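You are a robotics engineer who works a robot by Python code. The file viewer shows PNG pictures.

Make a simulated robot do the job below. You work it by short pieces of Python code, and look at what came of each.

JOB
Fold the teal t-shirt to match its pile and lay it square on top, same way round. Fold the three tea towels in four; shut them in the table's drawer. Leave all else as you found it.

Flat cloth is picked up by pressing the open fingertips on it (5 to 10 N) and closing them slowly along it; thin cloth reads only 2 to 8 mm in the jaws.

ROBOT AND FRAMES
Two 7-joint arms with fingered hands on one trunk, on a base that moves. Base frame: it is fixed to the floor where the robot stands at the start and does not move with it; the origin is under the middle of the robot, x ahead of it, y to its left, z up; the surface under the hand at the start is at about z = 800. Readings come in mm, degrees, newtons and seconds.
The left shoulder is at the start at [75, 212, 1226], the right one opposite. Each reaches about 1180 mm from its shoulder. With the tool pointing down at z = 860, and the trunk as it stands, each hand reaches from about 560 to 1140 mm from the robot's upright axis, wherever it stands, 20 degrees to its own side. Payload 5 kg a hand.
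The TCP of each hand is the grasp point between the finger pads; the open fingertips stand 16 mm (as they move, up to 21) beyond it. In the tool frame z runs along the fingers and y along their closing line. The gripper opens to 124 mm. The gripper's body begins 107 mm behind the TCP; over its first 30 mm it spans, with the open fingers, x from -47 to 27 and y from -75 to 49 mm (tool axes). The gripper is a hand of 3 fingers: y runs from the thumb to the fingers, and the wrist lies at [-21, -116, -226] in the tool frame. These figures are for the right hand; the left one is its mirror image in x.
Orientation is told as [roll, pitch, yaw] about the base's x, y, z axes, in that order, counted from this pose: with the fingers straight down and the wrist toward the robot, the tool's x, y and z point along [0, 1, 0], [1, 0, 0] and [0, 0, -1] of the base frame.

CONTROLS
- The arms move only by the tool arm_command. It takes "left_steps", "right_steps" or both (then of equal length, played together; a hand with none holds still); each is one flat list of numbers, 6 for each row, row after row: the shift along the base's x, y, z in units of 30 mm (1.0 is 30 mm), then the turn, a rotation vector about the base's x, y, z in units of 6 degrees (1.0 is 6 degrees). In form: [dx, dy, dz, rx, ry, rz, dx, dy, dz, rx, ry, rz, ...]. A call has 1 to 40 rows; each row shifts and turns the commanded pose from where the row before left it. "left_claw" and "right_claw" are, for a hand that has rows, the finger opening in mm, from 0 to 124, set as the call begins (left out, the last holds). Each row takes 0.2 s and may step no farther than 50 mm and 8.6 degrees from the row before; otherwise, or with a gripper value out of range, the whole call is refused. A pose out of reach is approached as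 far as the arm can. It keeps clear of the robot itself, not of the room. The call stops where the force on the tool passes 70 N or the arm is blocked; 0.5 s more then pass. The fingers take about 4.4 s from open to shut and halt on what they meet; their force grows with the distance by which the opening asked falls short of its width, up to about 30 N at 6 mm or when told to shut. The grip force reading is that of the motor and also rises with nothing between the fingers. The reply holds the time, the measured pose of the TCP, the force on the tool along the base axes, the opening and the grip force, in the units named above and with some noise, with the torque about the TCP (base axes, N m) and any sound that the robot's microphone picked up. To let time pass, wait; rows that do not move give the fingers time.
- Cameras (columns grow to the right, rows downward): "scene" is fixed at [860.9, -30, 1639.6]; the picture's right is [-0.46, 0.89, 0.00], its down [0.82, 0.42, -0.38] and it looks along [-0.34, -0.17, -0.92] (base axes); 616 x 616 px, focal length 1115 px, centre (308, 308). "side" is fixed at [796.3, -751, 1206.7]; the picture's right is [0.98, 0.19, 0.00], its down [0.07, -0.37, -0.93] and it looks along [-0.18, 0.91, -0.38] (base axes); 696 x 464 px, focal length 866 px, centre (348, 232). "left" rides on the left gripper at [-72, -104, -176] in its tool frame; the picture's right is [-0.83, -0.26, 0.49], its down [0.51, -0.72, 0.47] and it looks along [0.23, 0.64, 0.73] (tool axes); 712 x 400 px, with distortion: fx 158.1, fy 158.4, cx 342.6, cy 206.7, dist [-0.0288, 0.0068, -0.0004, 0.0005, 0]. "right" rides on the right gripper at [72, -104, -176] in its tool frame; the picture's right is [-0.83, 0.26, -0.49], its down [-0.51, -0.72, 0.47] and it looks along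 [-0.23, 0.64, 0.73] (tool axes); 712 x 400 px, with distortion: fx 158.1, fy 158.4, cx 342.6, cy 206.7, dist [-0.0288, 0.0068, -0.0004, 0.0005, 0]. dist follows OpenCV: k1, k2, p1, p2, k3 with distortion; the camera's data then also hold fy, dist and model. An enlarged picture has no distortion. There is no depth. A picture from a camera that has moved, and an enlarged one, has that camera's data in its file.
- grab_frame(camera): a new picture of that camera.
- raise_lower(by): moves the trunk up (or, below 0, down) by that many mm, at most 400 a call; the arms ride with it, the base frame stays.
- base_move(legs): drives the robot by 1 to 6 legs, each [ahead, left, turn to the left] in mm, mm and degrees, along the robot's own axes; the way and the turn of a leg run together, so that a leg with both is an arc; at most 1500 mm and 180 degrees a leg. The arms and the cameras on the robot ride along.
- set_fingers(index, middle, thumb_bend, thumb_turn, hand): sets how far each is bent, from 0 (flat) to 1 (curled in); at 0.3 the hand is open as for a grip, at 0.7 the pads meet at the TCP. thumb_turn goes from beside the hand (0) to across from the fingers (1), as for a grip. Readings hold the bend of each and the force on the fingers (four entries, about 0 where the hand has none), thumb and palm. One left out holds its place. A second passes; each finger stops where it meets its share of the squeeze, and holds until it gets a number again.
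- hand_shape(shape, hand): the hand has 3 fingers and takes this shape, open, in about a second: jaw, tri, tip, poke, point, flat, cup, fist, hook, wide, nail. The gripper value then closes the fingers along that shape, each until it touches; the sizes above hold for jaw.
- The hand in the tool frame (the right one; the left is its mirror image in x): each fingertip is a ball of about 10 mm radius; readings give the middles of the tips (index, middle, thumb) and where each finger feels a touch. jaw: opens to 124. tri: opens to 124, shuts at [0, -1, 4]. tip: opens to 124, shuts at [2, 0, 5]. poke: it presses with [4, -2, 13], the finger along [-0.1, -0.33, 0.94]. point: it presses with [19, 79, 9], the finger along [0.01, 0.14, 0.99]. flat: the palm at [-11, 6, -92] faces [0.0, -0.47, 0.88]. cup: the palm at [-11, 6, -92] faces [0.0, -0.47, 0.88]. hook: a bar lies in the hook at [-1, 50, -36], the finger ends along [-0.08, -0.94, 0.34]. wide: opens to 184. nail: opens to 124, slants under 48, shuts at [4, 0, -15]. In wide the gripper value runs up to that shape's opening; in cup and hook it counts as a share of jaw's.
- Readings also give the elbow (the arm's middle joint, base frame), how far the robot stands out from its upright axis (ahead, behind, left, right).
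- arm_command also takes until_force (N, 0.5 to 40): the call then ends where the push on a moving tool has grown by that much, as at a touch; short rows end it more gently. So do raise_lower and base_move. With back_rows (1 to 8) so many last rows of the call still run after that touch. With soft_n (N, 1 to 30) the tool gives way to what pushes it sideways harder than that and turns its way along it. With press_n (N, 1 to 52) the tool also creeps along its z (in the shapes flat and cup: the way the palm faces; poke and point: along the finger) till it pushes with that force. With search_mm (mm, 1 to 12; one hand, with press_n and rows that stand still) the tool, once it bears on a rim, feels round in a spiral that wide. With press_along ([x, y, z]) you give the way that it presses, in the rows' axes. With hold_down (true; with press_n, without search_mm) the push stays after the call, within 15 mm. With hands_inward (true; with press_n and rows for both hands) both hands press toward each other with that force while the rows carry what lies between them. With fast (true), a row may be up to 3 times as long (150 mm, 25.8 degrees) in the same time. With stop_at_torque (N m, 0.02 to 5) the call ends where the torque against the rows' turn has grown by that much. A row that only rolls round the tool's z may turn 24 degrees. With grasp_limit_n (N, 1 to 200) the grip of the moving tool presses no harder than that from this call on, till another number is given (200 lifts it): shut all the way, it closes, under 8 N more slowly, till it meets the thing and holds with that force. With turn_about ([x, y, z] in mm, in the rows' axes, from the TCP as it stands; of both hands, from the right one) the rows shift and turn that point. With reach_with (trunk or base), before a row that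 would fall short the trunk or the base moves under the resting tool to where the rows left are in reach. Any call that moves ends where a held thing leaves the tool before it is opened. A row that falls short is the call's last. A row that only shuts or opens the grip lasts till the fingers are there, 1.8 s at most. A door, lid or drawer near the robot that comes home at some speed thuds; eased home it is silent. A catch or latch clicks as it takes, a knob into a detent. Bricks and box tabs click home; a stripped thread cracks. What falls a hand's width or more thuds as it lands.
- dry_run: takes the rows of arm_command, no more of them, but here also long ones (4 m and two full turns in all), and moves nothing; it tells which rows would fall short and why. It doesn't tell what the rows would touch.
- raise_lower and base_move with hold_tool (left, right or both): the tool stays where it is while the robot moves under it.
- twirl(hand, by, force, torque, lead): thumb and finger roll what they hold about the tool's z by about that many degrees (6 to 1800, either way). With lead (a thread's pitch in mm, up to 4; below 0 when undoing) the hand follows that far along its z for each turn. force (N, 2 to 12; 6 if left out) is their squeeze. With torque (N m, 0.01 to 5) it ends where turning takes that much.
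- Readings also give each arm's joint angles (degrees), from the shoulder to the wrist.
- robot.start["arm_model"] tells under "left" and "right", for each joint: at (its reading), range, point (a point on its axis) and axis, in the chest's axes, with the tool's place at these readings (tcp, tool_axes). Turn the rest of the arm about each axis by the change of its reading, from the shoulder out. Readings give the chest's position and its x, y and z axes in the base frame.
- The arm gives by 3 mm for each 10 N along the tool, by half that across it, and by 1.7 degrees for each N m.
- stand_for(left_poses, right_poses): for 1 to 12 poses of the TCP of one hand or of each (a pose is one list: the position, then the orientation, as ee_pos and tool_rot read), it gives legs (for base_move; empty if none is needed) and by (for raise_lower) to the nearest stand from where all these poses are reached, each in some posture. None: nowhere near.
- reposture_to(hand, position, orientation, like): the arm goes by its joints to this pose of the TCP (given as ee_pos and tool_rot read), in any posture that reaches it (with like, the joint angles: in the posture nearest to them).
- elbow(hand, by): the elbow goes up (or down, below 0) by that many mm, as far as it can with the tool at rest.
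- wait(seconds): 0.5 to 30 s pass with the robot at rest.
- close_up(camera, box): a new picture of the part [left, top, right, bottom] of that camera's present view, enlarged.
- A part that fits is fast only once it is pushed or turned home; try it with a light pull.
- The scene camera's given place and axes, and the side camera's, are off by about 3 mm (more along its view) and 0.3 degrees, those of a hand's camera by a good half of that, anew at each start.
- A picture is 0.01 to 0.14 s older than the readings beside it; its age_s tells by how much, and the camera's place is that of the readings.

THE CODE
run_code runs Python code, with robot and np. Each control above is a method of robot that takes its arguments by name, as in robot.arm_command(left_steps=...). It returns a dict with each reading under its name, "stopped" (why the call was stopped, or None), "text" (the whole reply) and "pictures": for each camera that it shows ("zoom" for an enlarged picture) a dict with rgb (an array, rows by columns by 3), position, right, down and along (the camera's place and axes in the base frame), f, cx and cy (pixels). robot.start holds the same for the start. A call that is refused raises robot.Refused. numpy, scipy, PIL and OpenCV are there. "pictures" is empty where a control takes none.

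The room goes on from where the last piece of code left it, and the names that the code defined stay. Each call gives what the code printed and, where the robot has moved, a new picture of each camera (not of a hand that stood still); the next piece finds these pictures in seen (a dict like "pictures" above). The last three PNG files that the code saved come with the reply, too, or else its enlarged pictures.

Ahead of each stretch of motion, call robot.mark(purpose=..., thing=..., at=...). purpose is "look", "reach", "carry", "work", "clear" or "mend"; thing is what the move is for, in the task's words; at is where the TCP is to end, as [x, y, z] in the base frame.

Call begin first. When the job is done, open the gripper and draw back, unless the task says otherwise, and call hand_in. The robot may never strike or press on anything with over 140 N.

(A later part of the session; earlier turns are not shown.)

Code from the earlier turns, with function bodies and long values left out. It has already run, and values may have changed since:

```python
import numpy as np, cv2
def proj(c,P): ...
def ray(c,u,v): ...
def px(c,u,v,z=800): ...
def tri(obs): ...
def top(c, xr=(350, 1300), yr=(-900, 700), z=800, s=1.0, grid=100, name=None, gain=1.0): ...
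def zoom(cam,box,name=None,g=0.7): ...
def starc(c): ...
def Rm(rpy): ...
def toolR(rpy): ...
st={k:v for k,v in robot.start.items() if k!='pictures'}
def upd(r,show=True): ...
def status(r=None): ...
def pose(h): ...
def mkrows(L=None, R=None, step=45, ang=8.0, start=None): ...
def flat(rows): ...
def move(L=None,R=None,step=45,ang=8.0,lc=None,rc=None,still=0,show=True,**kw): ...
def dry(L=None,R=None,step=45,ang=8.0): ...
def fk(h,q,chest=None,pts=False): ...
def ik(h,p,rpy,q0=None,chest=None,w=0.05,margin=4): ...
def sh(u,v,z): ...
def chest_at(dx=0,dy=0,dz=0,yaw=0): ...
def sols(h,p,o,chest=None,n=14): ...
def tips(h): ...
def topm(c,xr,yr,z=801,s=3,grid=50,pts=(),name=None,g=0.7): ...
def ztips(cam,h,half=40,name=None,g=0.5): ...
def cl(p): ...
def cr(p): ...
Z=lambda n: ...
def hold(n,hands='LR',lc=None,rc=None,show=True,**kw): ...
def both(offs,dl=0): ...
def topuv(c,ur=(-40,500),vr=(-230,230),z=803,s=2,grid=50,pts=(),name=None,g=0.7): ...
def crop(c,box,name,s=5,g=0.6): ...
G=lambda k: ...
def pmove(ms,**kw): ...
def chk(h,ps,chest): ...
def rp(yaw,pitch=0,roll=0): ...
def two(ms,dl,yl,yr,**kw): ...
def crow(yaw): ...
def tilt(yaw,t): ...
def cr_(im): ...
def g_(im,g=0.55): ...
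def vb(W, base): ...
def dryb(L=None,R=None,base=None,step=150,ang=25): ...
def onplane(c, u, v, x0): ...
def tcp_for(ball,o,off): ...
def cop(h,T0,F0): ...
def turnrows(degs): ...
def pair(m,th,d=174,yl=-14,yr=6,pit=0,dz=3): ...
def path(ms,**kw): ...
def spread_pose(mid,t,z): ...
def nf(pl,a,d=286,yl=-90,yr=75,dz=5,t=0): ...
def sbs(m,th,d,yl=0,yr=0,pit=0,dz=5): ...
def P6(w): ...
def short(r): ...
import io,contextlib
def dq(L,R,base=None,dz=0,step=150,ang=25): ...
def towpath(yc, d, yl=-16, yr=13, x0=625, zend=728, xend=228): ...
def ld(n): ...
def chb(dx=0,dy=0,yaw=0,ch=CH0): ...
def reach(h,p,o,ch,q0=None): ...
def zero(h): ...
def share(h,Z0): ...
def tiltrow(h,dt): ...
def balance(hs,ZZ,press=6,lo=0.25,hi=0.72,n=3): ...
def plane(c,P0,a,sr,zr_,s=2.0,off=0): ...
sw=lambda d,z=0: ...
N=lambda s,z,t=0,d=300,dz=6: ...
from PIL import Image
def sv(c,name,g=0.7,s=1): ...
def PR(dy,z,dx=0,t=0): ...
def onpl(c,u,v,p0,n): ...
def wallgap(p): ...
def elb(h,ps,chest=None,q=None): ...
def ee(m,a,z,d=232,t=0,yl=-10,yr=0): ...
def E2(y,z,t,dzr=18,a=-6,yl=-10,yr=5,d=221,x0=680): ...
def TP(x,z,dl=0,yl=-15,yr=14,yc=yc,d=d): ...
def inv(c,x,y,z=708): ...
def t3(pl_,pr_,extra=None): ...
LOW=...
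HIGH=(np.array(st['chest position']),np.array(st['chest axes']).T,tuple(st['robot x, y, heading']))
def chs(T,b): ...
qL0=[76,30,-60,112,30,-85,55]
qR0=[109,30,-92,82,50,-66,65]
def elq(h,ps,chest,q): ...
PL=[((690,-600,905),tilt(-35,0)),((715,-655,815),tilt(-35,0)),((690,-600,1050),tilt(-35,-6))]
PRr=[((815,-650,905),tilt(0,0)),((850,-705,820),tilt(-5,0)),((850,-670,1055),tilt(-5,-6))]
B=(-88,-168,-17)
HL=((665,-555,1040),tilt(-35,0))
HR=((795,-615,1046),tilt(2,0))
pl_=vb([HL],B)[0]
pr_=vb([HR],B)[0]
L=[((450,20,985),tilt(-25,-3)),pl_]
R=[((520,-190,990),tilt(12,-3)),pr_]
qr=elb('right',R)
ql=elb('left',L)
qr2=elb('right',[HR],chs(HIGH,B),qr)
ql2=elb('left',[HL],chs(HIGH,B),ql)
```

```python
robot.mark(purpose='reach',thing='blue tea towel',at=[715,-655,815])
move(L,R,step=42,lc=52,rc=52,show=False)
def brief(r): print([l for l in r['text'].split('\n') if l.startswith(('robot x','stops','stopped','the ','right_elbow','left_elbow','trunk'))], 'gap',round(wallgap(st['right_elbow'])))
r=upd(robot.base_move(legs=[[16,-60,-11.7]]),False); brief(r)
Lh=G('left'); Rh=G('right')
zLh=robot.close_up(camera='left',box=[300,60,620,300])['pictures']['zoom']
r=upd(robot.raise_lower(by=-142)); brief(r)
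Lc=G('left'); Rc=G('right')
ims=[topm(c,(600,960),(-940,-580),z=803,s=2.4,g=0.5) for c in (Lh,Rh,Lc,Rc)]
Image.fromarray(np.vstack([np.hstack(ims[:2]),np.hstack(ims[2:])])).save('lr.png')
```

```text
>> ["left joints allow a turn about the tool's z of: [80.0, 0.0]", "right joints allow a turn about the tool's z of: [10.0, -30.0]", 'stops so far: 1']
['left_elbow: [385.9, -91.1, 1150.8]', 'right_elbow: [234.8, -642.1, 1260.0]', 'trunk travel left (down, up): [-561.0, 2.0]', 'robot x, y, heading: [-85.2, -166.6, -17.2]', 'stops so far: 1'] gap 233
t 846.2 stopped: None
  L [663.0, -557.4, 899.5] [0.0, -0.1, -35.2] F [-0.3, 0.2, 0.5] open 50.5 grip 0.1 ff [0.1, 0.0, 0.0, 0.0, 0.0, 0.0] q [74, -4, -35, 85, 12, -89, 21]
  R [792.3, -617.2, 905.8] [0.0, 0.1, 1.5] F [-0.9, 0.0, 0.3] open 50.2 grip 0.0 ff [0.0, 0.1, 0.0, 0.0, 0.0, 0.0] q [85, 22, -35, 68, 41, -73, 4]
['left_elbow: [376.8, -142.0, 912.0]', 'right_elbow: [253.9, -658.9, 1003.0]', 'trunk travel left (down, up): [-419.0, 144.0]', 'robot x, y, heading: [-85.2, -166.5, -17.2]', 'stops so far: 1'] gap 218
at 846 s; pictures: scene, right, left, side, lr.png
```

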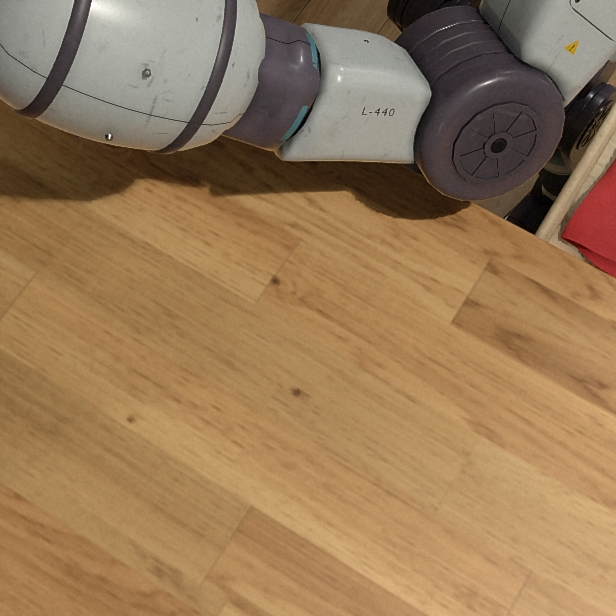

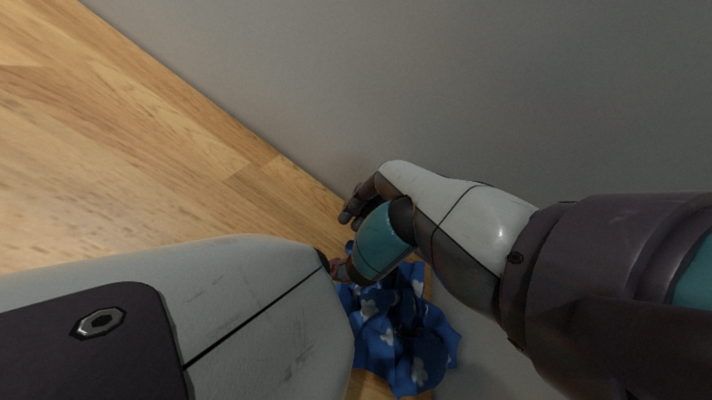

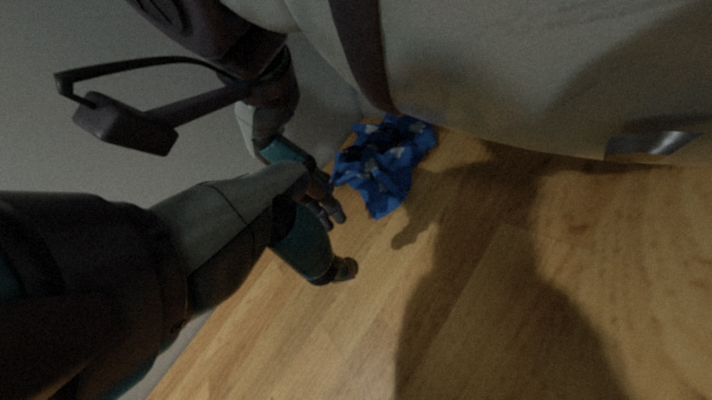

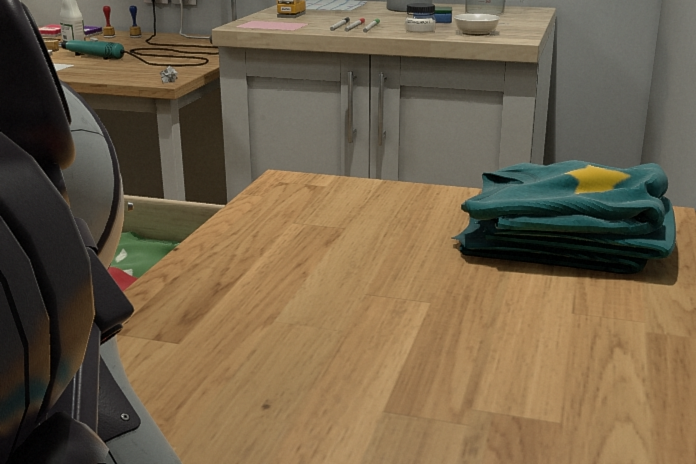

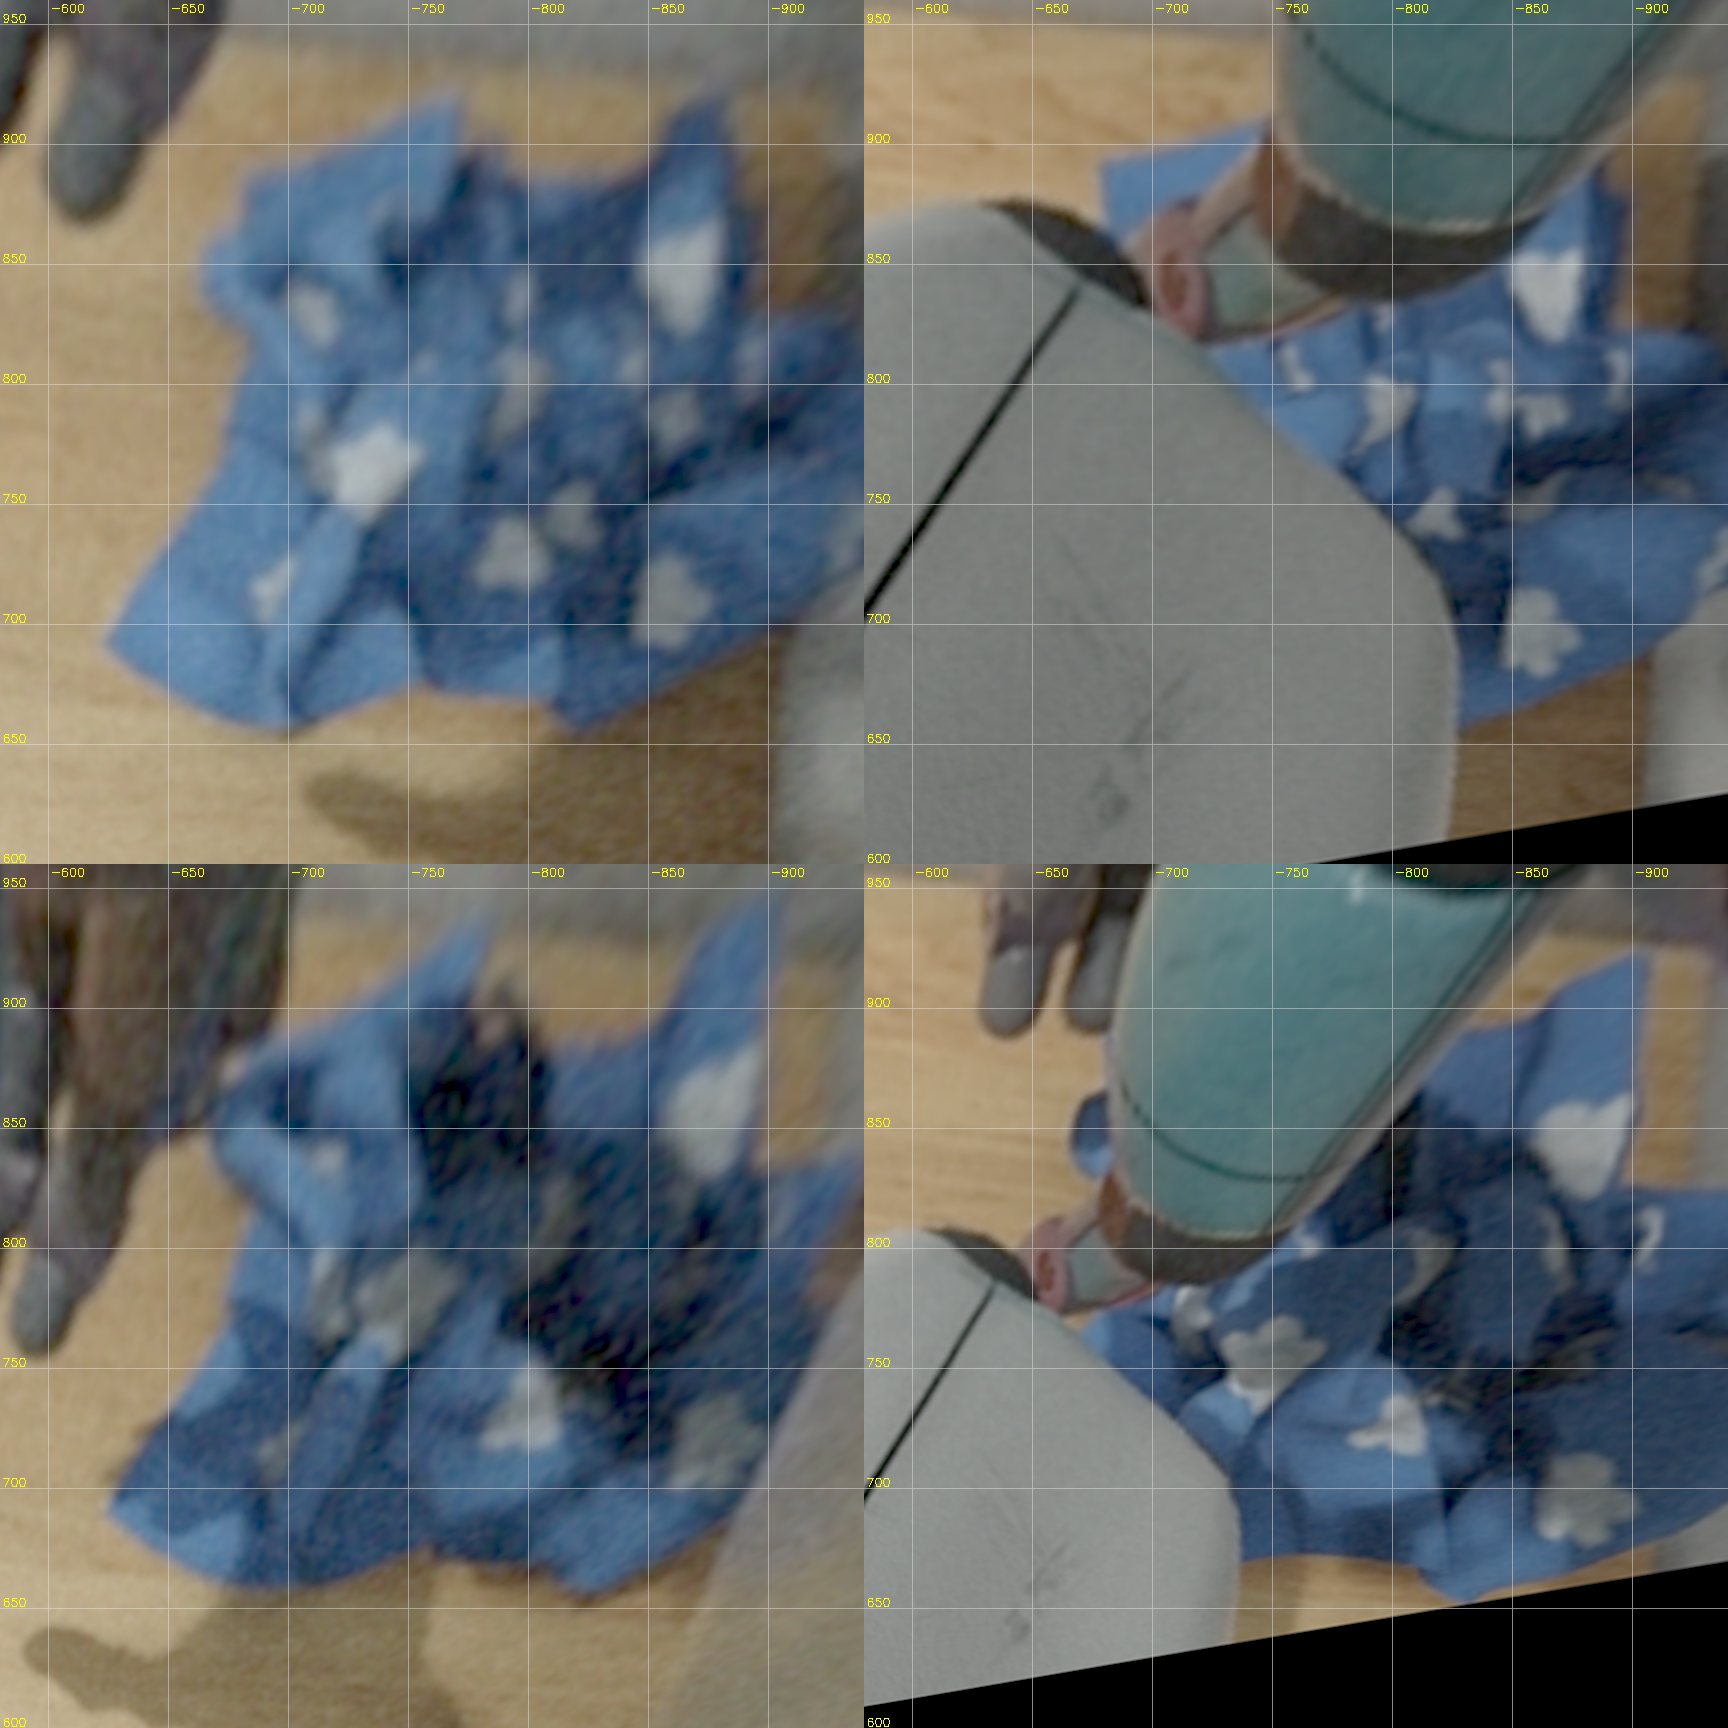

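```python
zl=zoom('left',[325,110,445,225],'z1.png',0.4)
Image.fromarray(np.clip(255*(zLh['rgb']/255.)**0.45,0,255).astype(np.uint8)).save('z2.png')
zr=zoom('right',[320,220,480,400],'z3.png',0.4)
```

```text
at 846 s; pictures: z1.png, z2.png, z3.png
```

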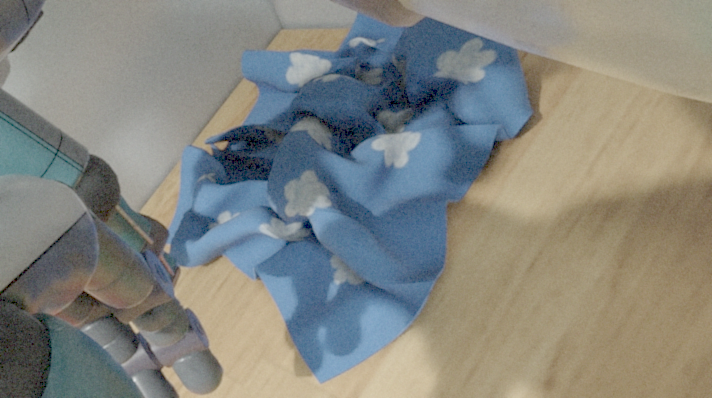

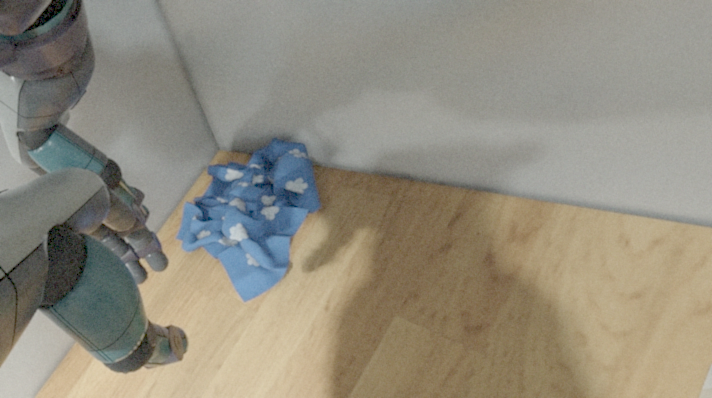

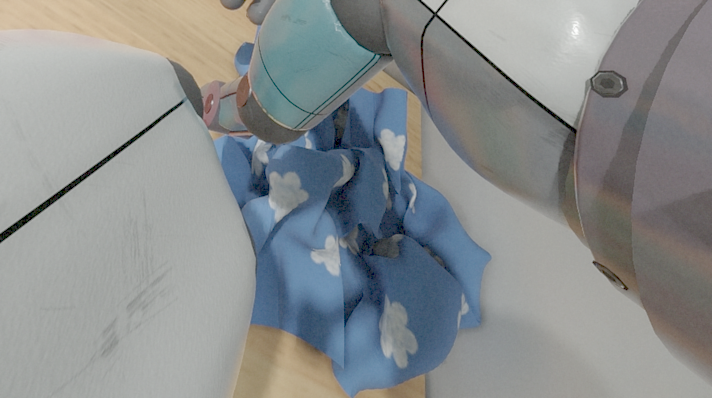

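```python
def tabclear(h,q,chest=None):
    P=fk(h,q,chest,True)[2]; pts=[P[1]+(P[3]-P[1])*s for s in np.linspace(0.3,1,6)]+[P[3]+(P[5]-P[3])*s for s in np.linspace(0,1,6)]
    out=[]
    for p in pts:
        dx=max(0,(412+0.093*p[1])-p[0]); dz=max(0,p[2]-800); out.append(np.hypot(dx,dz))
    return round(min(out))
def path(h,ps,chest=None,q=None):
    q=np.array(st[h+'_joint angles'] if q is None else q,float)
    for p,o in ps:
        q,e=ik(h,np.array(p,float),o,q,chest,w=0.05,margin=2); el=fk(h,q,chest,True)[2][3]
        print(' ',h[0],np.round(p).astype(int).tolist(),q.round().astype(int).tolist(),'err',round(e,1),'elbow',el.round().tolist(),'wall',round(wallgap(el)),'table',tabclear(h,q,chest))
    return q
L=[((700,-630,865),tilt(-33,0)),((722,-666,845),tilt(-32,-0.4)),((722,-666,815),tilt(-32,-0.4)),((690,-650,850),tilt(-28,0)),((610,-612,835),tilt(-20,0))]
R=[((830,-660,925),tilt(8,0)),((850,-690,935),tilt(12,0)),((850,-690,935),tilt(12,0)),((850,-690,935),tilt(12,0)),((850,-700,880),tilt(5,0))]
path('left',L); path('right',R)
print(dq(L,R,step=30,ang=8))
print(tabclear('left',st['left_joint angles']))
```

```text
l [700, -630, 865] [79, -10, -36, 66, 9, -79, 24] err 0.0 elbow [380.0, -200.0, 952.0] wall 687 table 153
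  l [722, -666, 845] [83, -14, -36, 54, 8, -71, 25] err 0.0 elbow [381.0, -232.0, 983.0] wall 655 table 183
  l [722, -666, 815] [82, -14, -37, 52, 7, -68, 25] err 0.0 elbow [376.0, -231.0, 975.0] wall 655 table 175
  l [690, -650, 850] [79, -13, -37, 64, 4, -78, 30] err 0.0 elbow [368.0, -218.0, 953.0] wall 667 table 155
  l [610, -612, 835] [69, -10, -41, 81, -4, -89, 39] err 0.0 elbow [325.0, -188.0, 889.0] wall 694 table 113
  r [830, -660, 925] [93, 19, -34, 53, 47, -70, -12] err 0.0 elbow [289.0, -647.0, 1051.0] wall 234 table 259
  r [850, -690, 935] [98, 16, -32, 39, 51, -68, -24] err 0.0 elbow [315.0, -633.0, 1094.0] wall 249 table 296
  r [850, -690, 935] [98, 16, -32, 39, 51, -68, -24] err 0.0 elbow [315.0, -633.0, 1094.0] wall 249 table 296
  r [850, -690, 935] [98, 16, -32, 39, 51, -68, -24] err 0.0 elbow [315.0, -633.0, 1094.0] wall 249 table 296
  r [850, -700, 880] [95, 16, -33, 39, 47, -63, -17] err 0.0 elbow [307.0, -631.0, 1067.0] wall 251 table 271
['left hand would fall short: row 2, 3 (row 2: the arm would meet the other arm; short by 15.0 mm and 0.0 degrees; the last pose is in re']
114
at 846 s; pictures: scene, side
```

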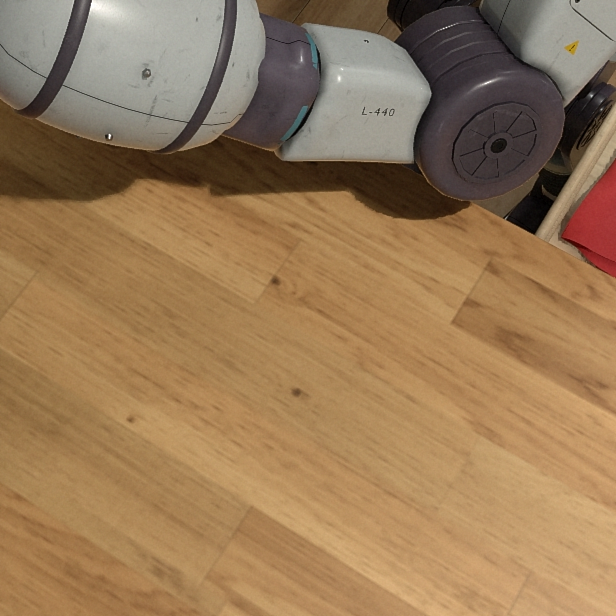

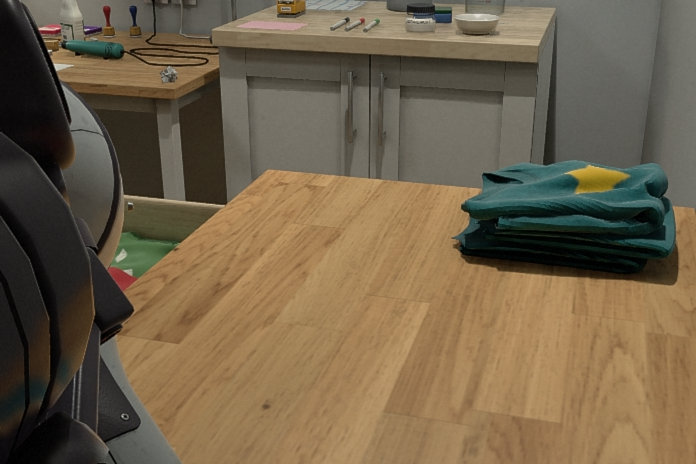

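```python
def dfull(L,R,step=30,ang=8):
    with contextlib.redirect_stdout(io.StringIO()): r=dryb(L,R,step=step,ang=ang)
    return [l[:260] for l in r['text'].split('\n') if 'fingertips' not in l]
for zr_,yr_,yl_ in [(935,25,-32),(970,20,-32),(1000,25,-32),(970,25,-40),(1030,20,-32)]:
    L=[((675,-590,885),tilt(-35,0)),((722,-666,845),tilt(yl_,-0.4)),((722,-666,815),tilt(yl_,-0.4))]
    R=[((830,-670,zr_-15),tilt(yr_-8,0)),((848,-700,zr_),tilt(yr_,0)),((848,-700,zr_),tilt(yr_,0))]
    print(zr_,yr_,yl_,dfull(L,R))
```

```text
935 25 -32 ['every row is in reach']
970 20 -32 ['every row is in reach']
1000 25 -32 ['every row is in reach']
970 25 -40 ['every row is in reach']
1030 20 -32 ['every row is in reach']
at 846 s; pictures: scene, side
```

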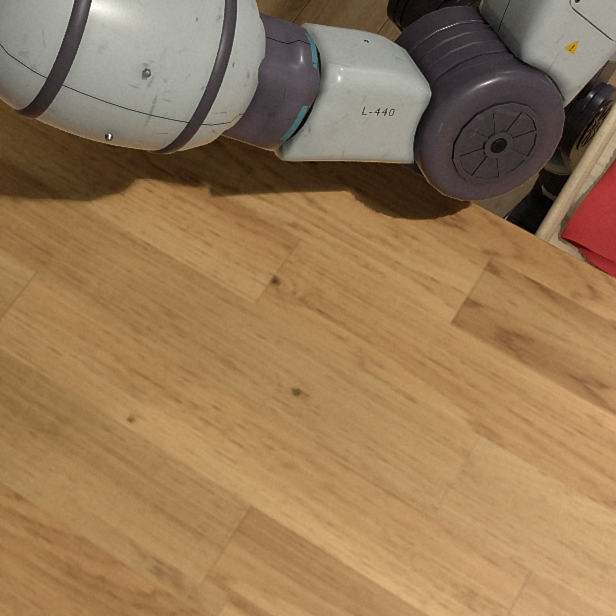

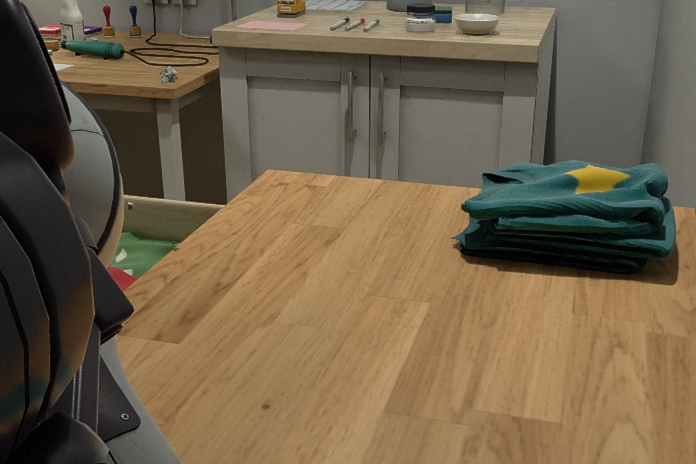

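```python
L=[((675,-590,885),tilt(-35,0)),((722,-666,848),tilt(-32,-0.4))]
R=[((828,-670,940),tilt(15,0)),((843,-700,955),tilt(22,0))]
print(dfull(L,R))
move(L,R,step=26,still=1); print(st['left_elbow'],st['right_elbow'],tabclear('left',st['left_joint angles']))
Lc=G('left'); Rc=G('right')
tl=[t[:2] for t in tips('left')]
a=topm(Lc,(620,940),(-800,-580),z=803,s=3,g=0.45,pts=tl); b=topm(Rc,(620,940),(-800,-580),z=803,s=3,g=0.45)
Image.fromarray(np.hstack([a,b])).save('lr.png')
zl=zoom('left',[300,140,450,310],'z1.png',0.4)
```

```text
['every row is in reach']
t 848.8 stopped: None
  L [721.9, -665.5, 845.9] [-0.1, -0.3, -32.0] F [-0.5, 0.2, 0.4] open 50.5 grip 0.1 ff [0.1, 0.0, 0.1, 0.1, 0.1, 0.1] q [92, -6, -59, 55, 27, -68, 37]
  R [843.7, -699.9, 953.2] [0.1, 0.0, 22.0] F [-0.9, -0.5, 0.2] open 50.2 grip 0.0 ff [0.1, 0.0, 0.1, 0.1, 0.0, 0.1] q [102, 16, -32, 33, 58, -71, -38]
  >> ["left joints allow a turn about the tool's z of: [60.0, -20.0]", "right joints allow a turn about the tool's z of: [40.0, -10.0]", 'stops so far: 1']
[436.1, -191.2, 1026.9] [324.0, -635.1, 1122.0] 227
at 849 s; pictures: scene, right, left, side, lr.png, z1.png
```

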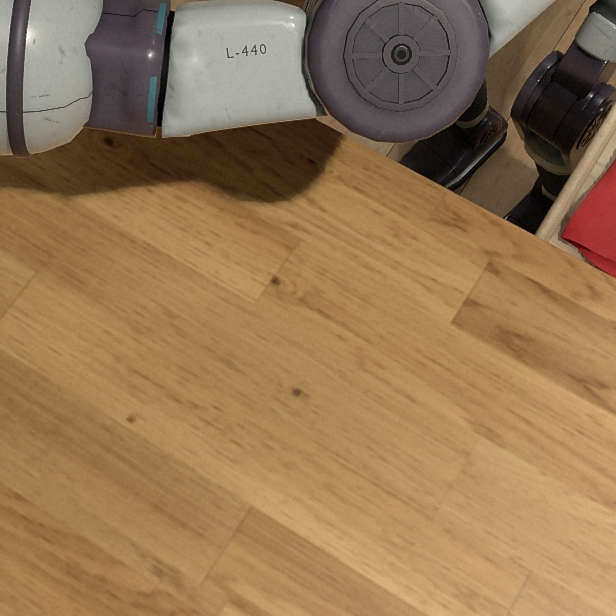

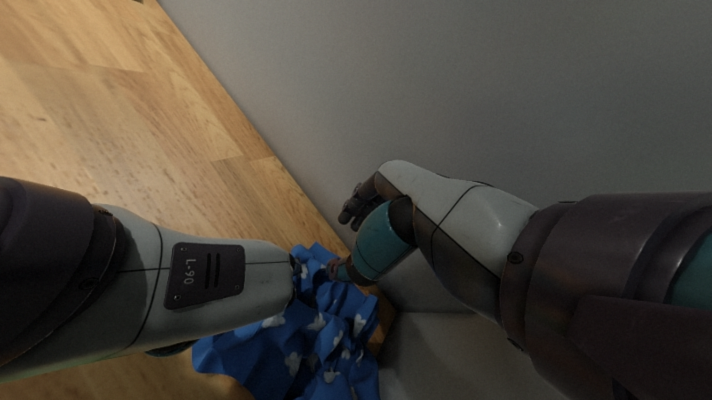

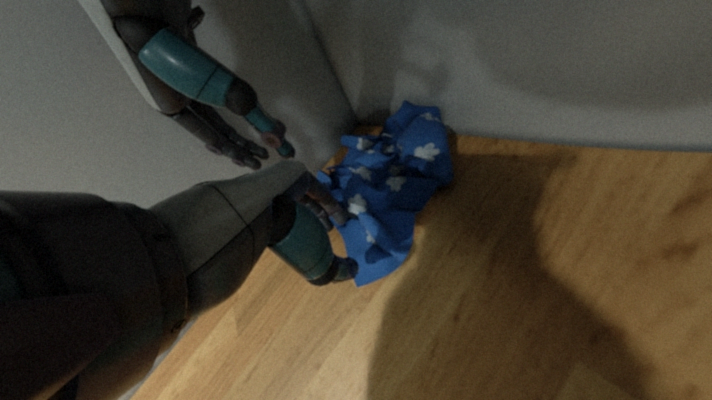

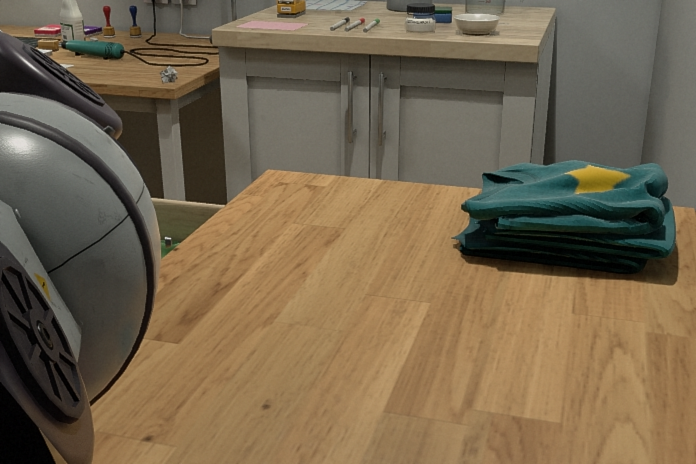

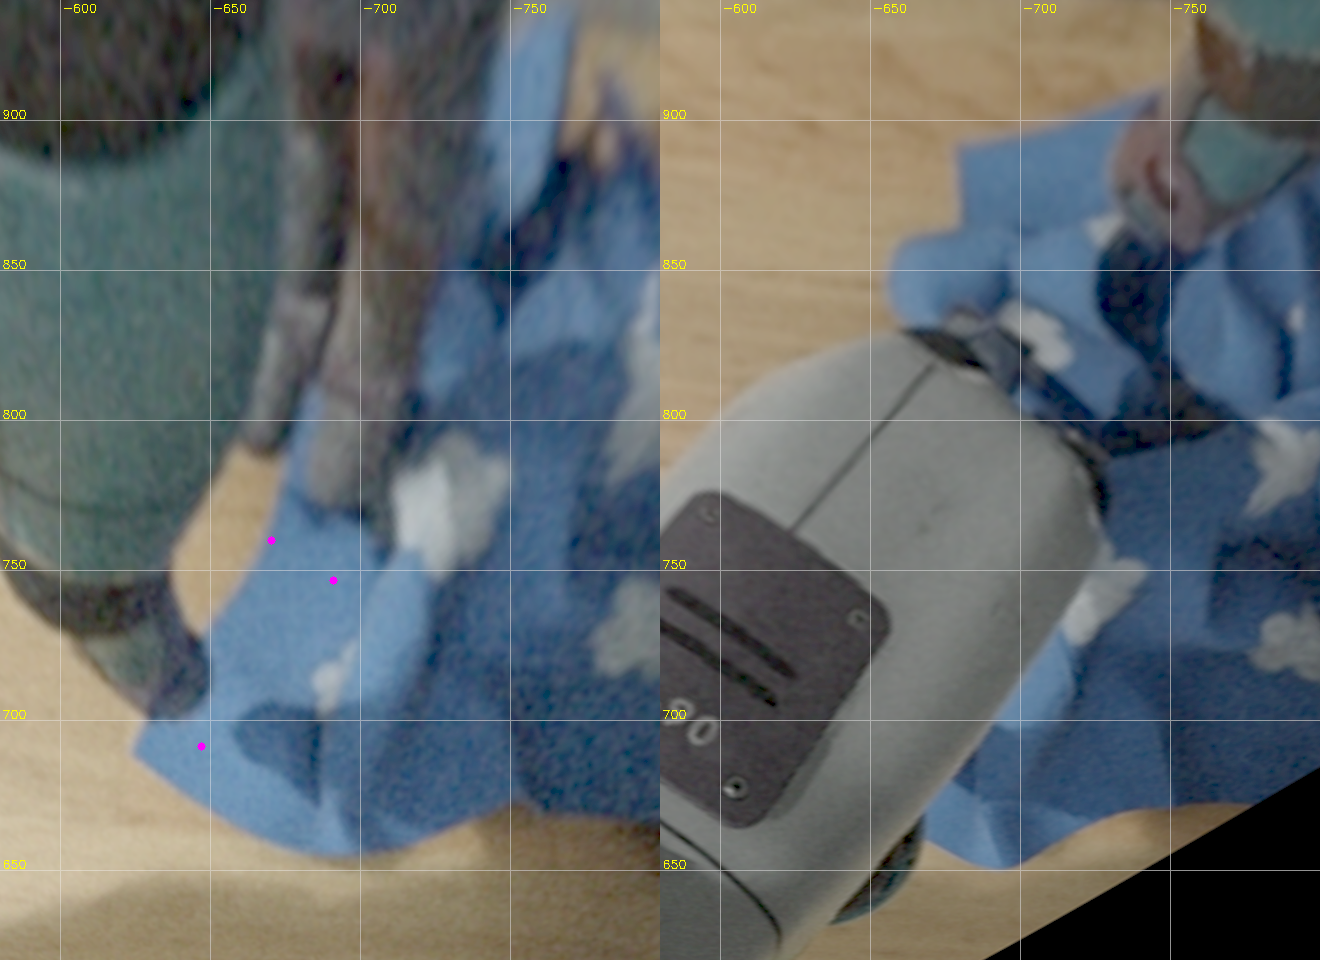

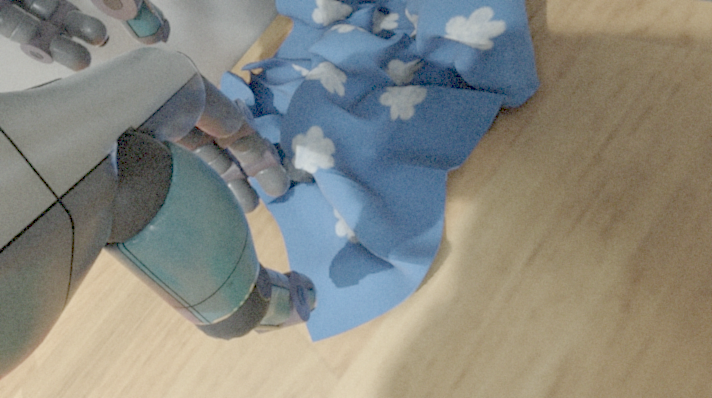

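```python
move([((722,-667,822),tilt(-32,-0.4))],None,step=15,show=False)
hold(5,'L',press_n=7)
hold(9,'L',lc=0,press_n=7)
print(st['left_fingertips'])
p,o=pose('left')
robot.mark(purpose='work',thing='blue tea towel',at=[620,-615,835])
move([(p+[-8,5,30],o)],None,step=16)
print(st['left_fingertips'])
zl=zoom('left',[300,140,450,310],'z1.png',0.4)
```

```text
>> ["left joints allow a turn about the tool's z of: [60.0, -40.0]", 'stops so far: 1']
t 850.8 stopped: None
  L [721.5, -667.9, 814.3] [-0.2, -0.3, -32.1] F [0.1, 0.7, 6.9] open 50.8 grip 0.1 ff [0.0, 0.1, 0.0, 0.0, 0.0, 0.0] q [92, -6, -63, 52, 29, -64, 39]
  R [843.2, -699.2, 953.8] [0.1, 0.0, 22.0] F [-0.8, -0.5, 0.6] open 50.2 grip 0.0 ff [0.1, 0.1, 0.1, 0.1, 0.0, 0.0] q [102, 16, -32, 33, 58, -71, -38]
  >> ['stops so far: 1']
t 855.4 stopped: None
  L [720.6, -668.5, 814.6] [-0.2, -0.3, -32.1] F [-1.6, 0.9, 8.0] open 0.0 grip 29.7 ff [0.0, 0.1, 0.1, 0.0, 3.0, 0.1] q [92, -6, -63, 52, 29, -64, 39]
  R [842.9, -699.0, 954.1] [0.1, -0.1, 22.0] F [-0.8, -0.8, 0.4] open 50.2 grip 0.1 ff [0.1, 0.0, 0.0, 0.0, 0.1, 0.0] q [102, 16, -32, 33, 58, -71, -38]
  >> ['stops so far: 1']
[[-7.8, 5.7, 5.5], [17.3, 0.2, 4.7], [0.7, -12.4, 4.0]]
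t 857.0 stopped: None
  L [714.3, -661.9, 840.7] [-0.1, -0.5, -31.9] F [-0.6, 0.3, 0.0] open 0.0 grip 30.5 ff [0.0, 0.0, 0.1, 0.0, 0.0, 0.1] q [96, -2, -70, 57, 35, -65, 44]
  R [843.6, -699.6, 953.1] [0.1, 0.0, 22.0] F [-0.7, -0.8, 0.3] open 50.2 grip 0.0 ff [0.1, 0.0, 0.1, 0.1, 0.0, 0.0] q [102, 16, -32, 33, 58, -71, -38]
  >> ["left joints allow a turn about the tool's z of: [70.0, -30.0]", 'stops so far: 1']
[[-7.8, 5.7, 5.5], [17.3, 0.2, 4.7], [0.7, -12.4, 4.0]]
at 857 s; pictures: scene, left, side, z1.png
```

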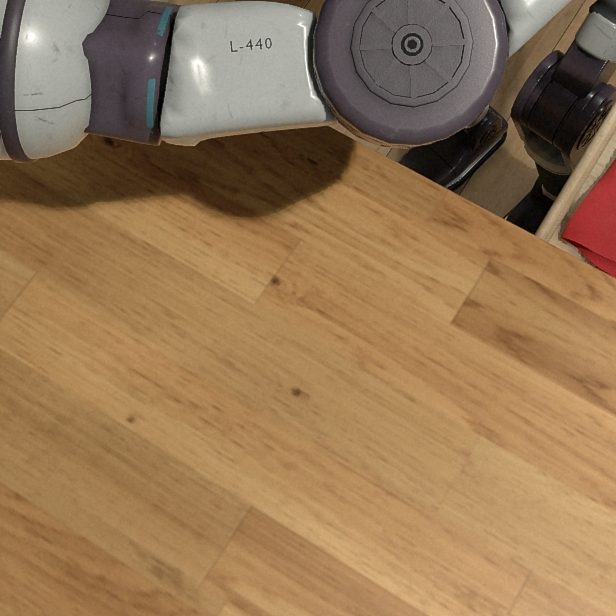

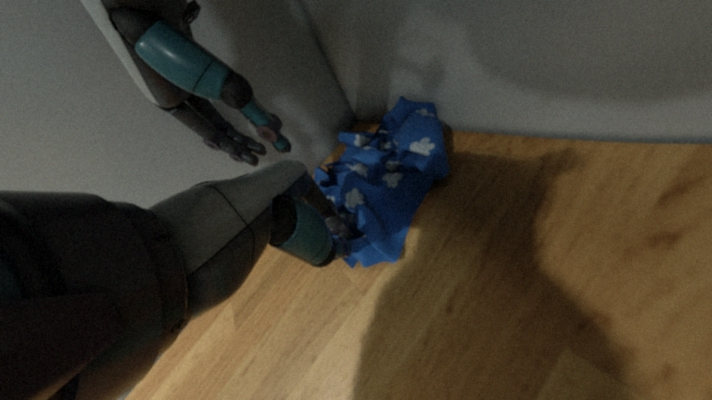

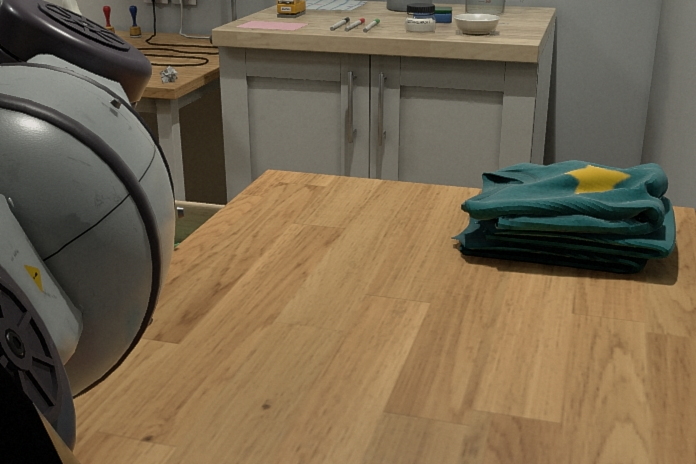

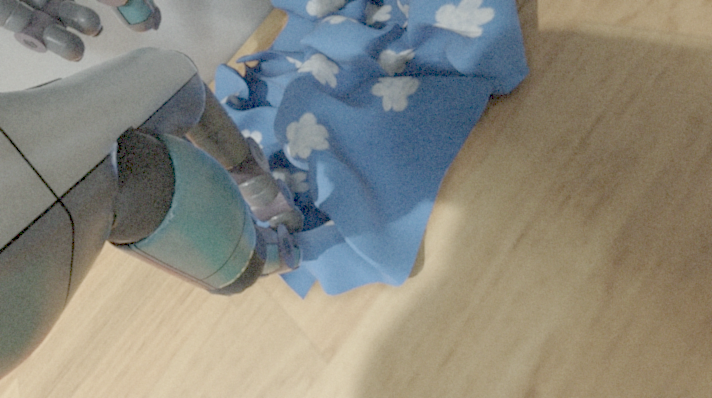

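```python
L=[((650,-625,838),tilt(-25,0)),((590,-580,830),tilt(-20,0))]
R=[((835,-685,935),tilt(12,0)),((822,-668,900),tilt(0,0))]
path('left',L); path('right',R); print(dfull(L,R))
move(L,R,step=16,still=1); print(st['left_elbow'],wallgap(st['right_elbow']),tabclear('left',st['left_joint angles']))
Lc=G('left'); Rc=G('right')
tr=[t[:2] for t in tips('right')]
a=topm(Lc,(560,940),(-800,-520),z=803,s=2.5,g=0.45); b=topm(Rc,(560,940),(-800,-520),z=803,s=2.5,g=0.45,pts=tr)
Image.fromarray(np.hstack([a,b])).save('lr.png')
zr=zoom('right',[240,180,440,400],'z1.png',0.4)
```

```text
l [650, -625, 838] [92, 3, -71, 74, 29, -77, 58] err 0.0 elbow [461.0, -125.0, 1023.0] wall 768 table 223
  l [590, -580, 830] [88, 8, -72, 88, 25, -87, 68] err 0.0 elbow [458.0, -83.0, 994.0] wall 811 table 194
  r [835, -685, 935] [96, 18, -33, 46, 52, -70, -20] err 0.0 elbow [299.0, -649.0, 1074.0] wall 233 table 279
  r [822, -668, 900] [89, 20, -34, 57, 42, -69, -2] err 0.0 elbow [276.0, -652.0, 1028.0] wall 227 table 241
['every row is in reach']
t 859.4 stopped: None
  L [589.2, -579.6, 830.4] [0.1, -0.2, -19.9] F [-0.5, -0.1, 0.3] open 0.0 grip 29.5 ff [0.1, 0.1, 0.1, 0.0, 0.0, 0.0] q [89, 8, -73, 88, 25, -87, 68]
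  R [821.9, -667.9, 900.5] [0.1, 0.0, 0.2] F [-1.0, -0.6, 0.3] open 50.2 grip 0.1 ff [0.1, 0.0, 0.0, 0.0, 0.0, 0.0] q [90, 20, -35, 57, 43, -69, -2]
  >> ["left joints allow a turn about the tool's z of: [130.0, -10.0]", "right joints allow a turn about the tool's z of: [20.0, -40.0]", 'stops so far: 1']
[459.2, -81.9, 995.0] 223.99904448000004 195
at 860 s; pictures: scene, right, left, side, lr.png, z1.png
```

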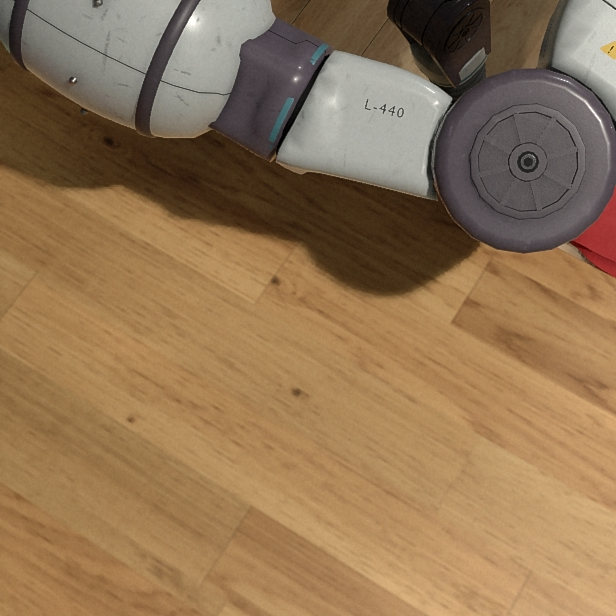

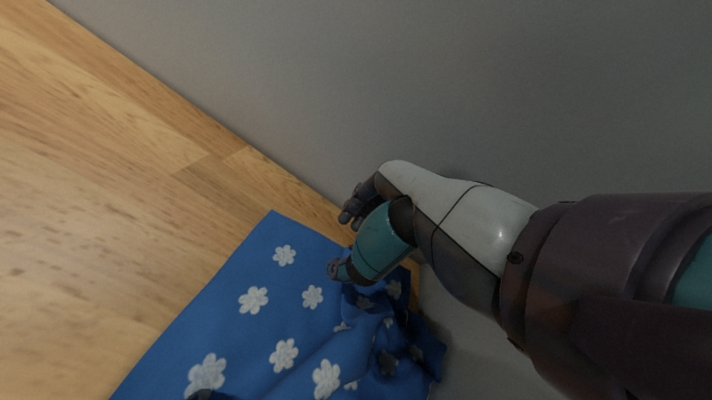

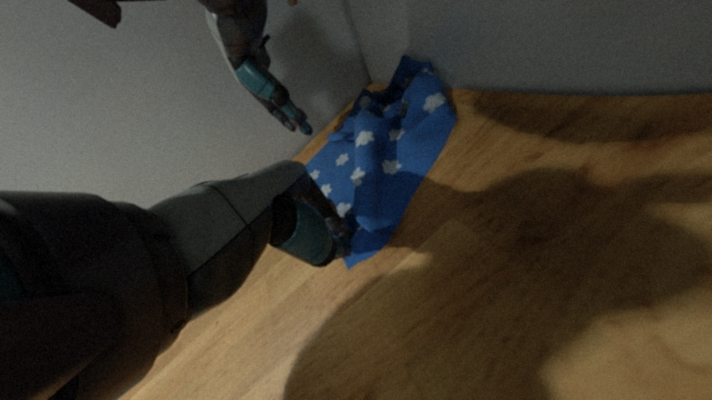

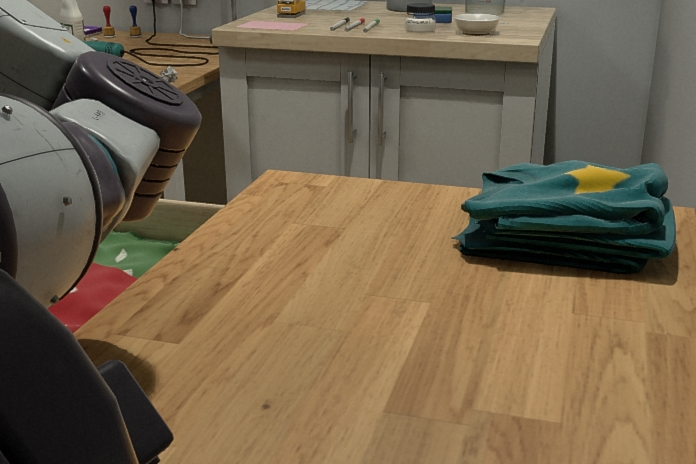

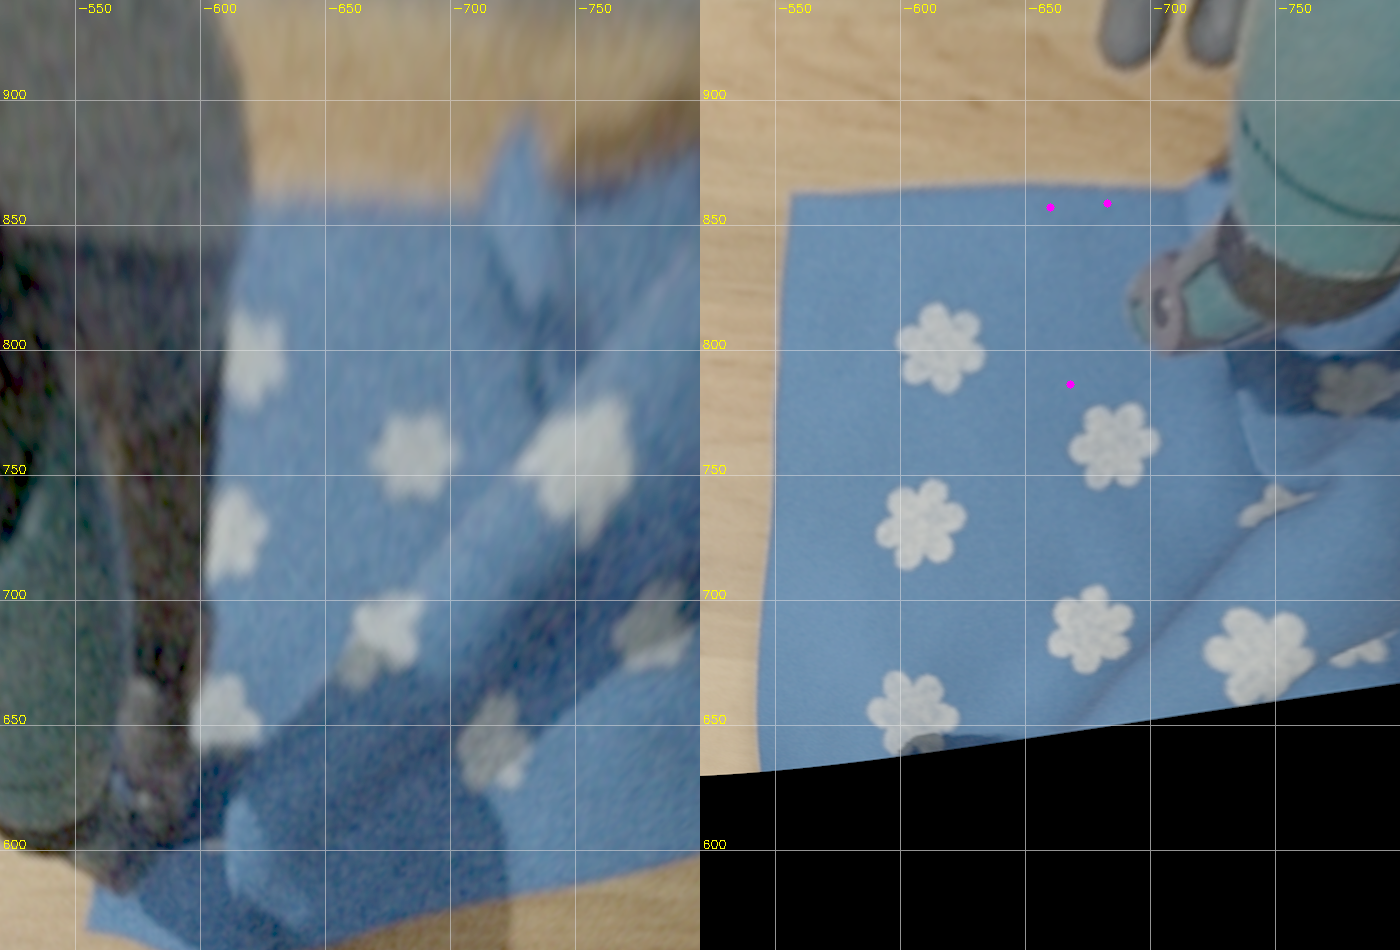

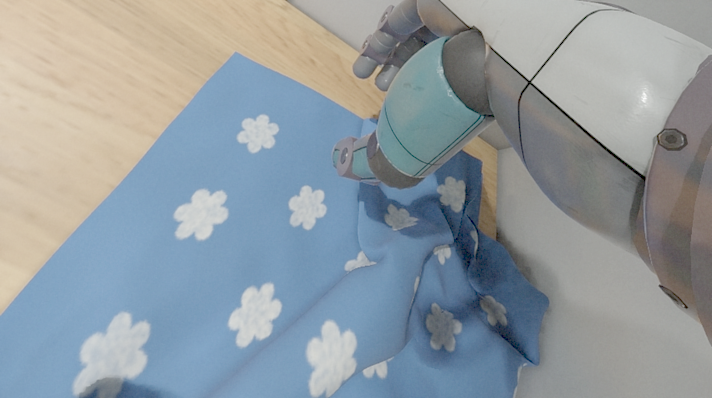

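```python
robot.mark(purpose='reach',thing='blue tea towel',at=[816,-576,820])
L=[((589,-580,830),tilt(-20,0)),((589,-580,830),tilt(-20,0))]
R=[((816,-576,862),tilt(-3,-0.2)),((816,-576,827),tilt(-3,-0.2))]
print(dfull(L,R)); path('right',R)
move(None,R,step=26,show=False)
hold(5,'R',press_n=7,hold_down=True)
move([((614,-580,832),tilt(-16,0))],None,step=14,show=False)
zr=zoom('right',[270,170,430,320],'z1.png',0.45)
status()
```

```text
['every row is in reach']
  r [816, -576, 862] [84, 17, -38, 65, 35, -70, 11] err 0.0 elbow [268.0, -626.0, 988.0] wall 252 table 206
  r [816, -576, 827] [83, 17, -38, 64, 34, -67, 11] err 0.0 elbow [263.0, -621.0, 975.0] wall 256 table 191
  >> ["right joints allow a turn about the tool's z of: [0.0, -60.0]", 'stops so far: 1']
t 864.6 stopped: None
  L [588.9, -579.7, 830.4] [0.2, -0.1, -19.9] F [-0.2, -0.2, 0.2] open 0.0 grip 29.7 ff [0.1, 0.1, 0.1, 0.0, 0.1, 0.0] q [89, 8, -73, 88, 25, -87, 68]
  R [816.3, -575.6, 820.7] [-0.1, -0.5, -2.8] F [-0.9, -1.0, 7.8] open 51.3 grip 0.0 ff [0.1, 0.0, 0.0, 0.0, 1.3, 0.0] q [104, 28, -86, 64, 62, -48, 30]
  >> ['stops so far: 1']
  >> ['left hand out of reach, approached as far as the arm can: row 1 (row 1: the arm would meet the other arm; short by 13.0 mm and 2.0 degrees)', "left joints allow a turn about the tool's z of: [90.0, 0.0]", 'stops so far: 1']
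t 865.9 stopped: None
  L [589.7, -580.0, 830.2] [0.2, -0.1, -19.9] F [-0.5, 0.0, 0.4] open 0.0 grip 29.6 ff [0.0, 0.0, 0.0, 0.0, 0.0, 0.0] q [89, 8, -73, 88, 25, -87, 68]
  R [816.5, -575.9, 820.6] [-0.1, -0.4, -2.9] F [-1.1, -1.8, 7.1] open 52.4 grip 0.1 ff [0.1, 0.0, 0.0, 0.0, 1.3, 0.1] q [104, 28, -86, 63, 62, -48, 30]
at 866 s; pictures: scene, right, side, z1.png
```

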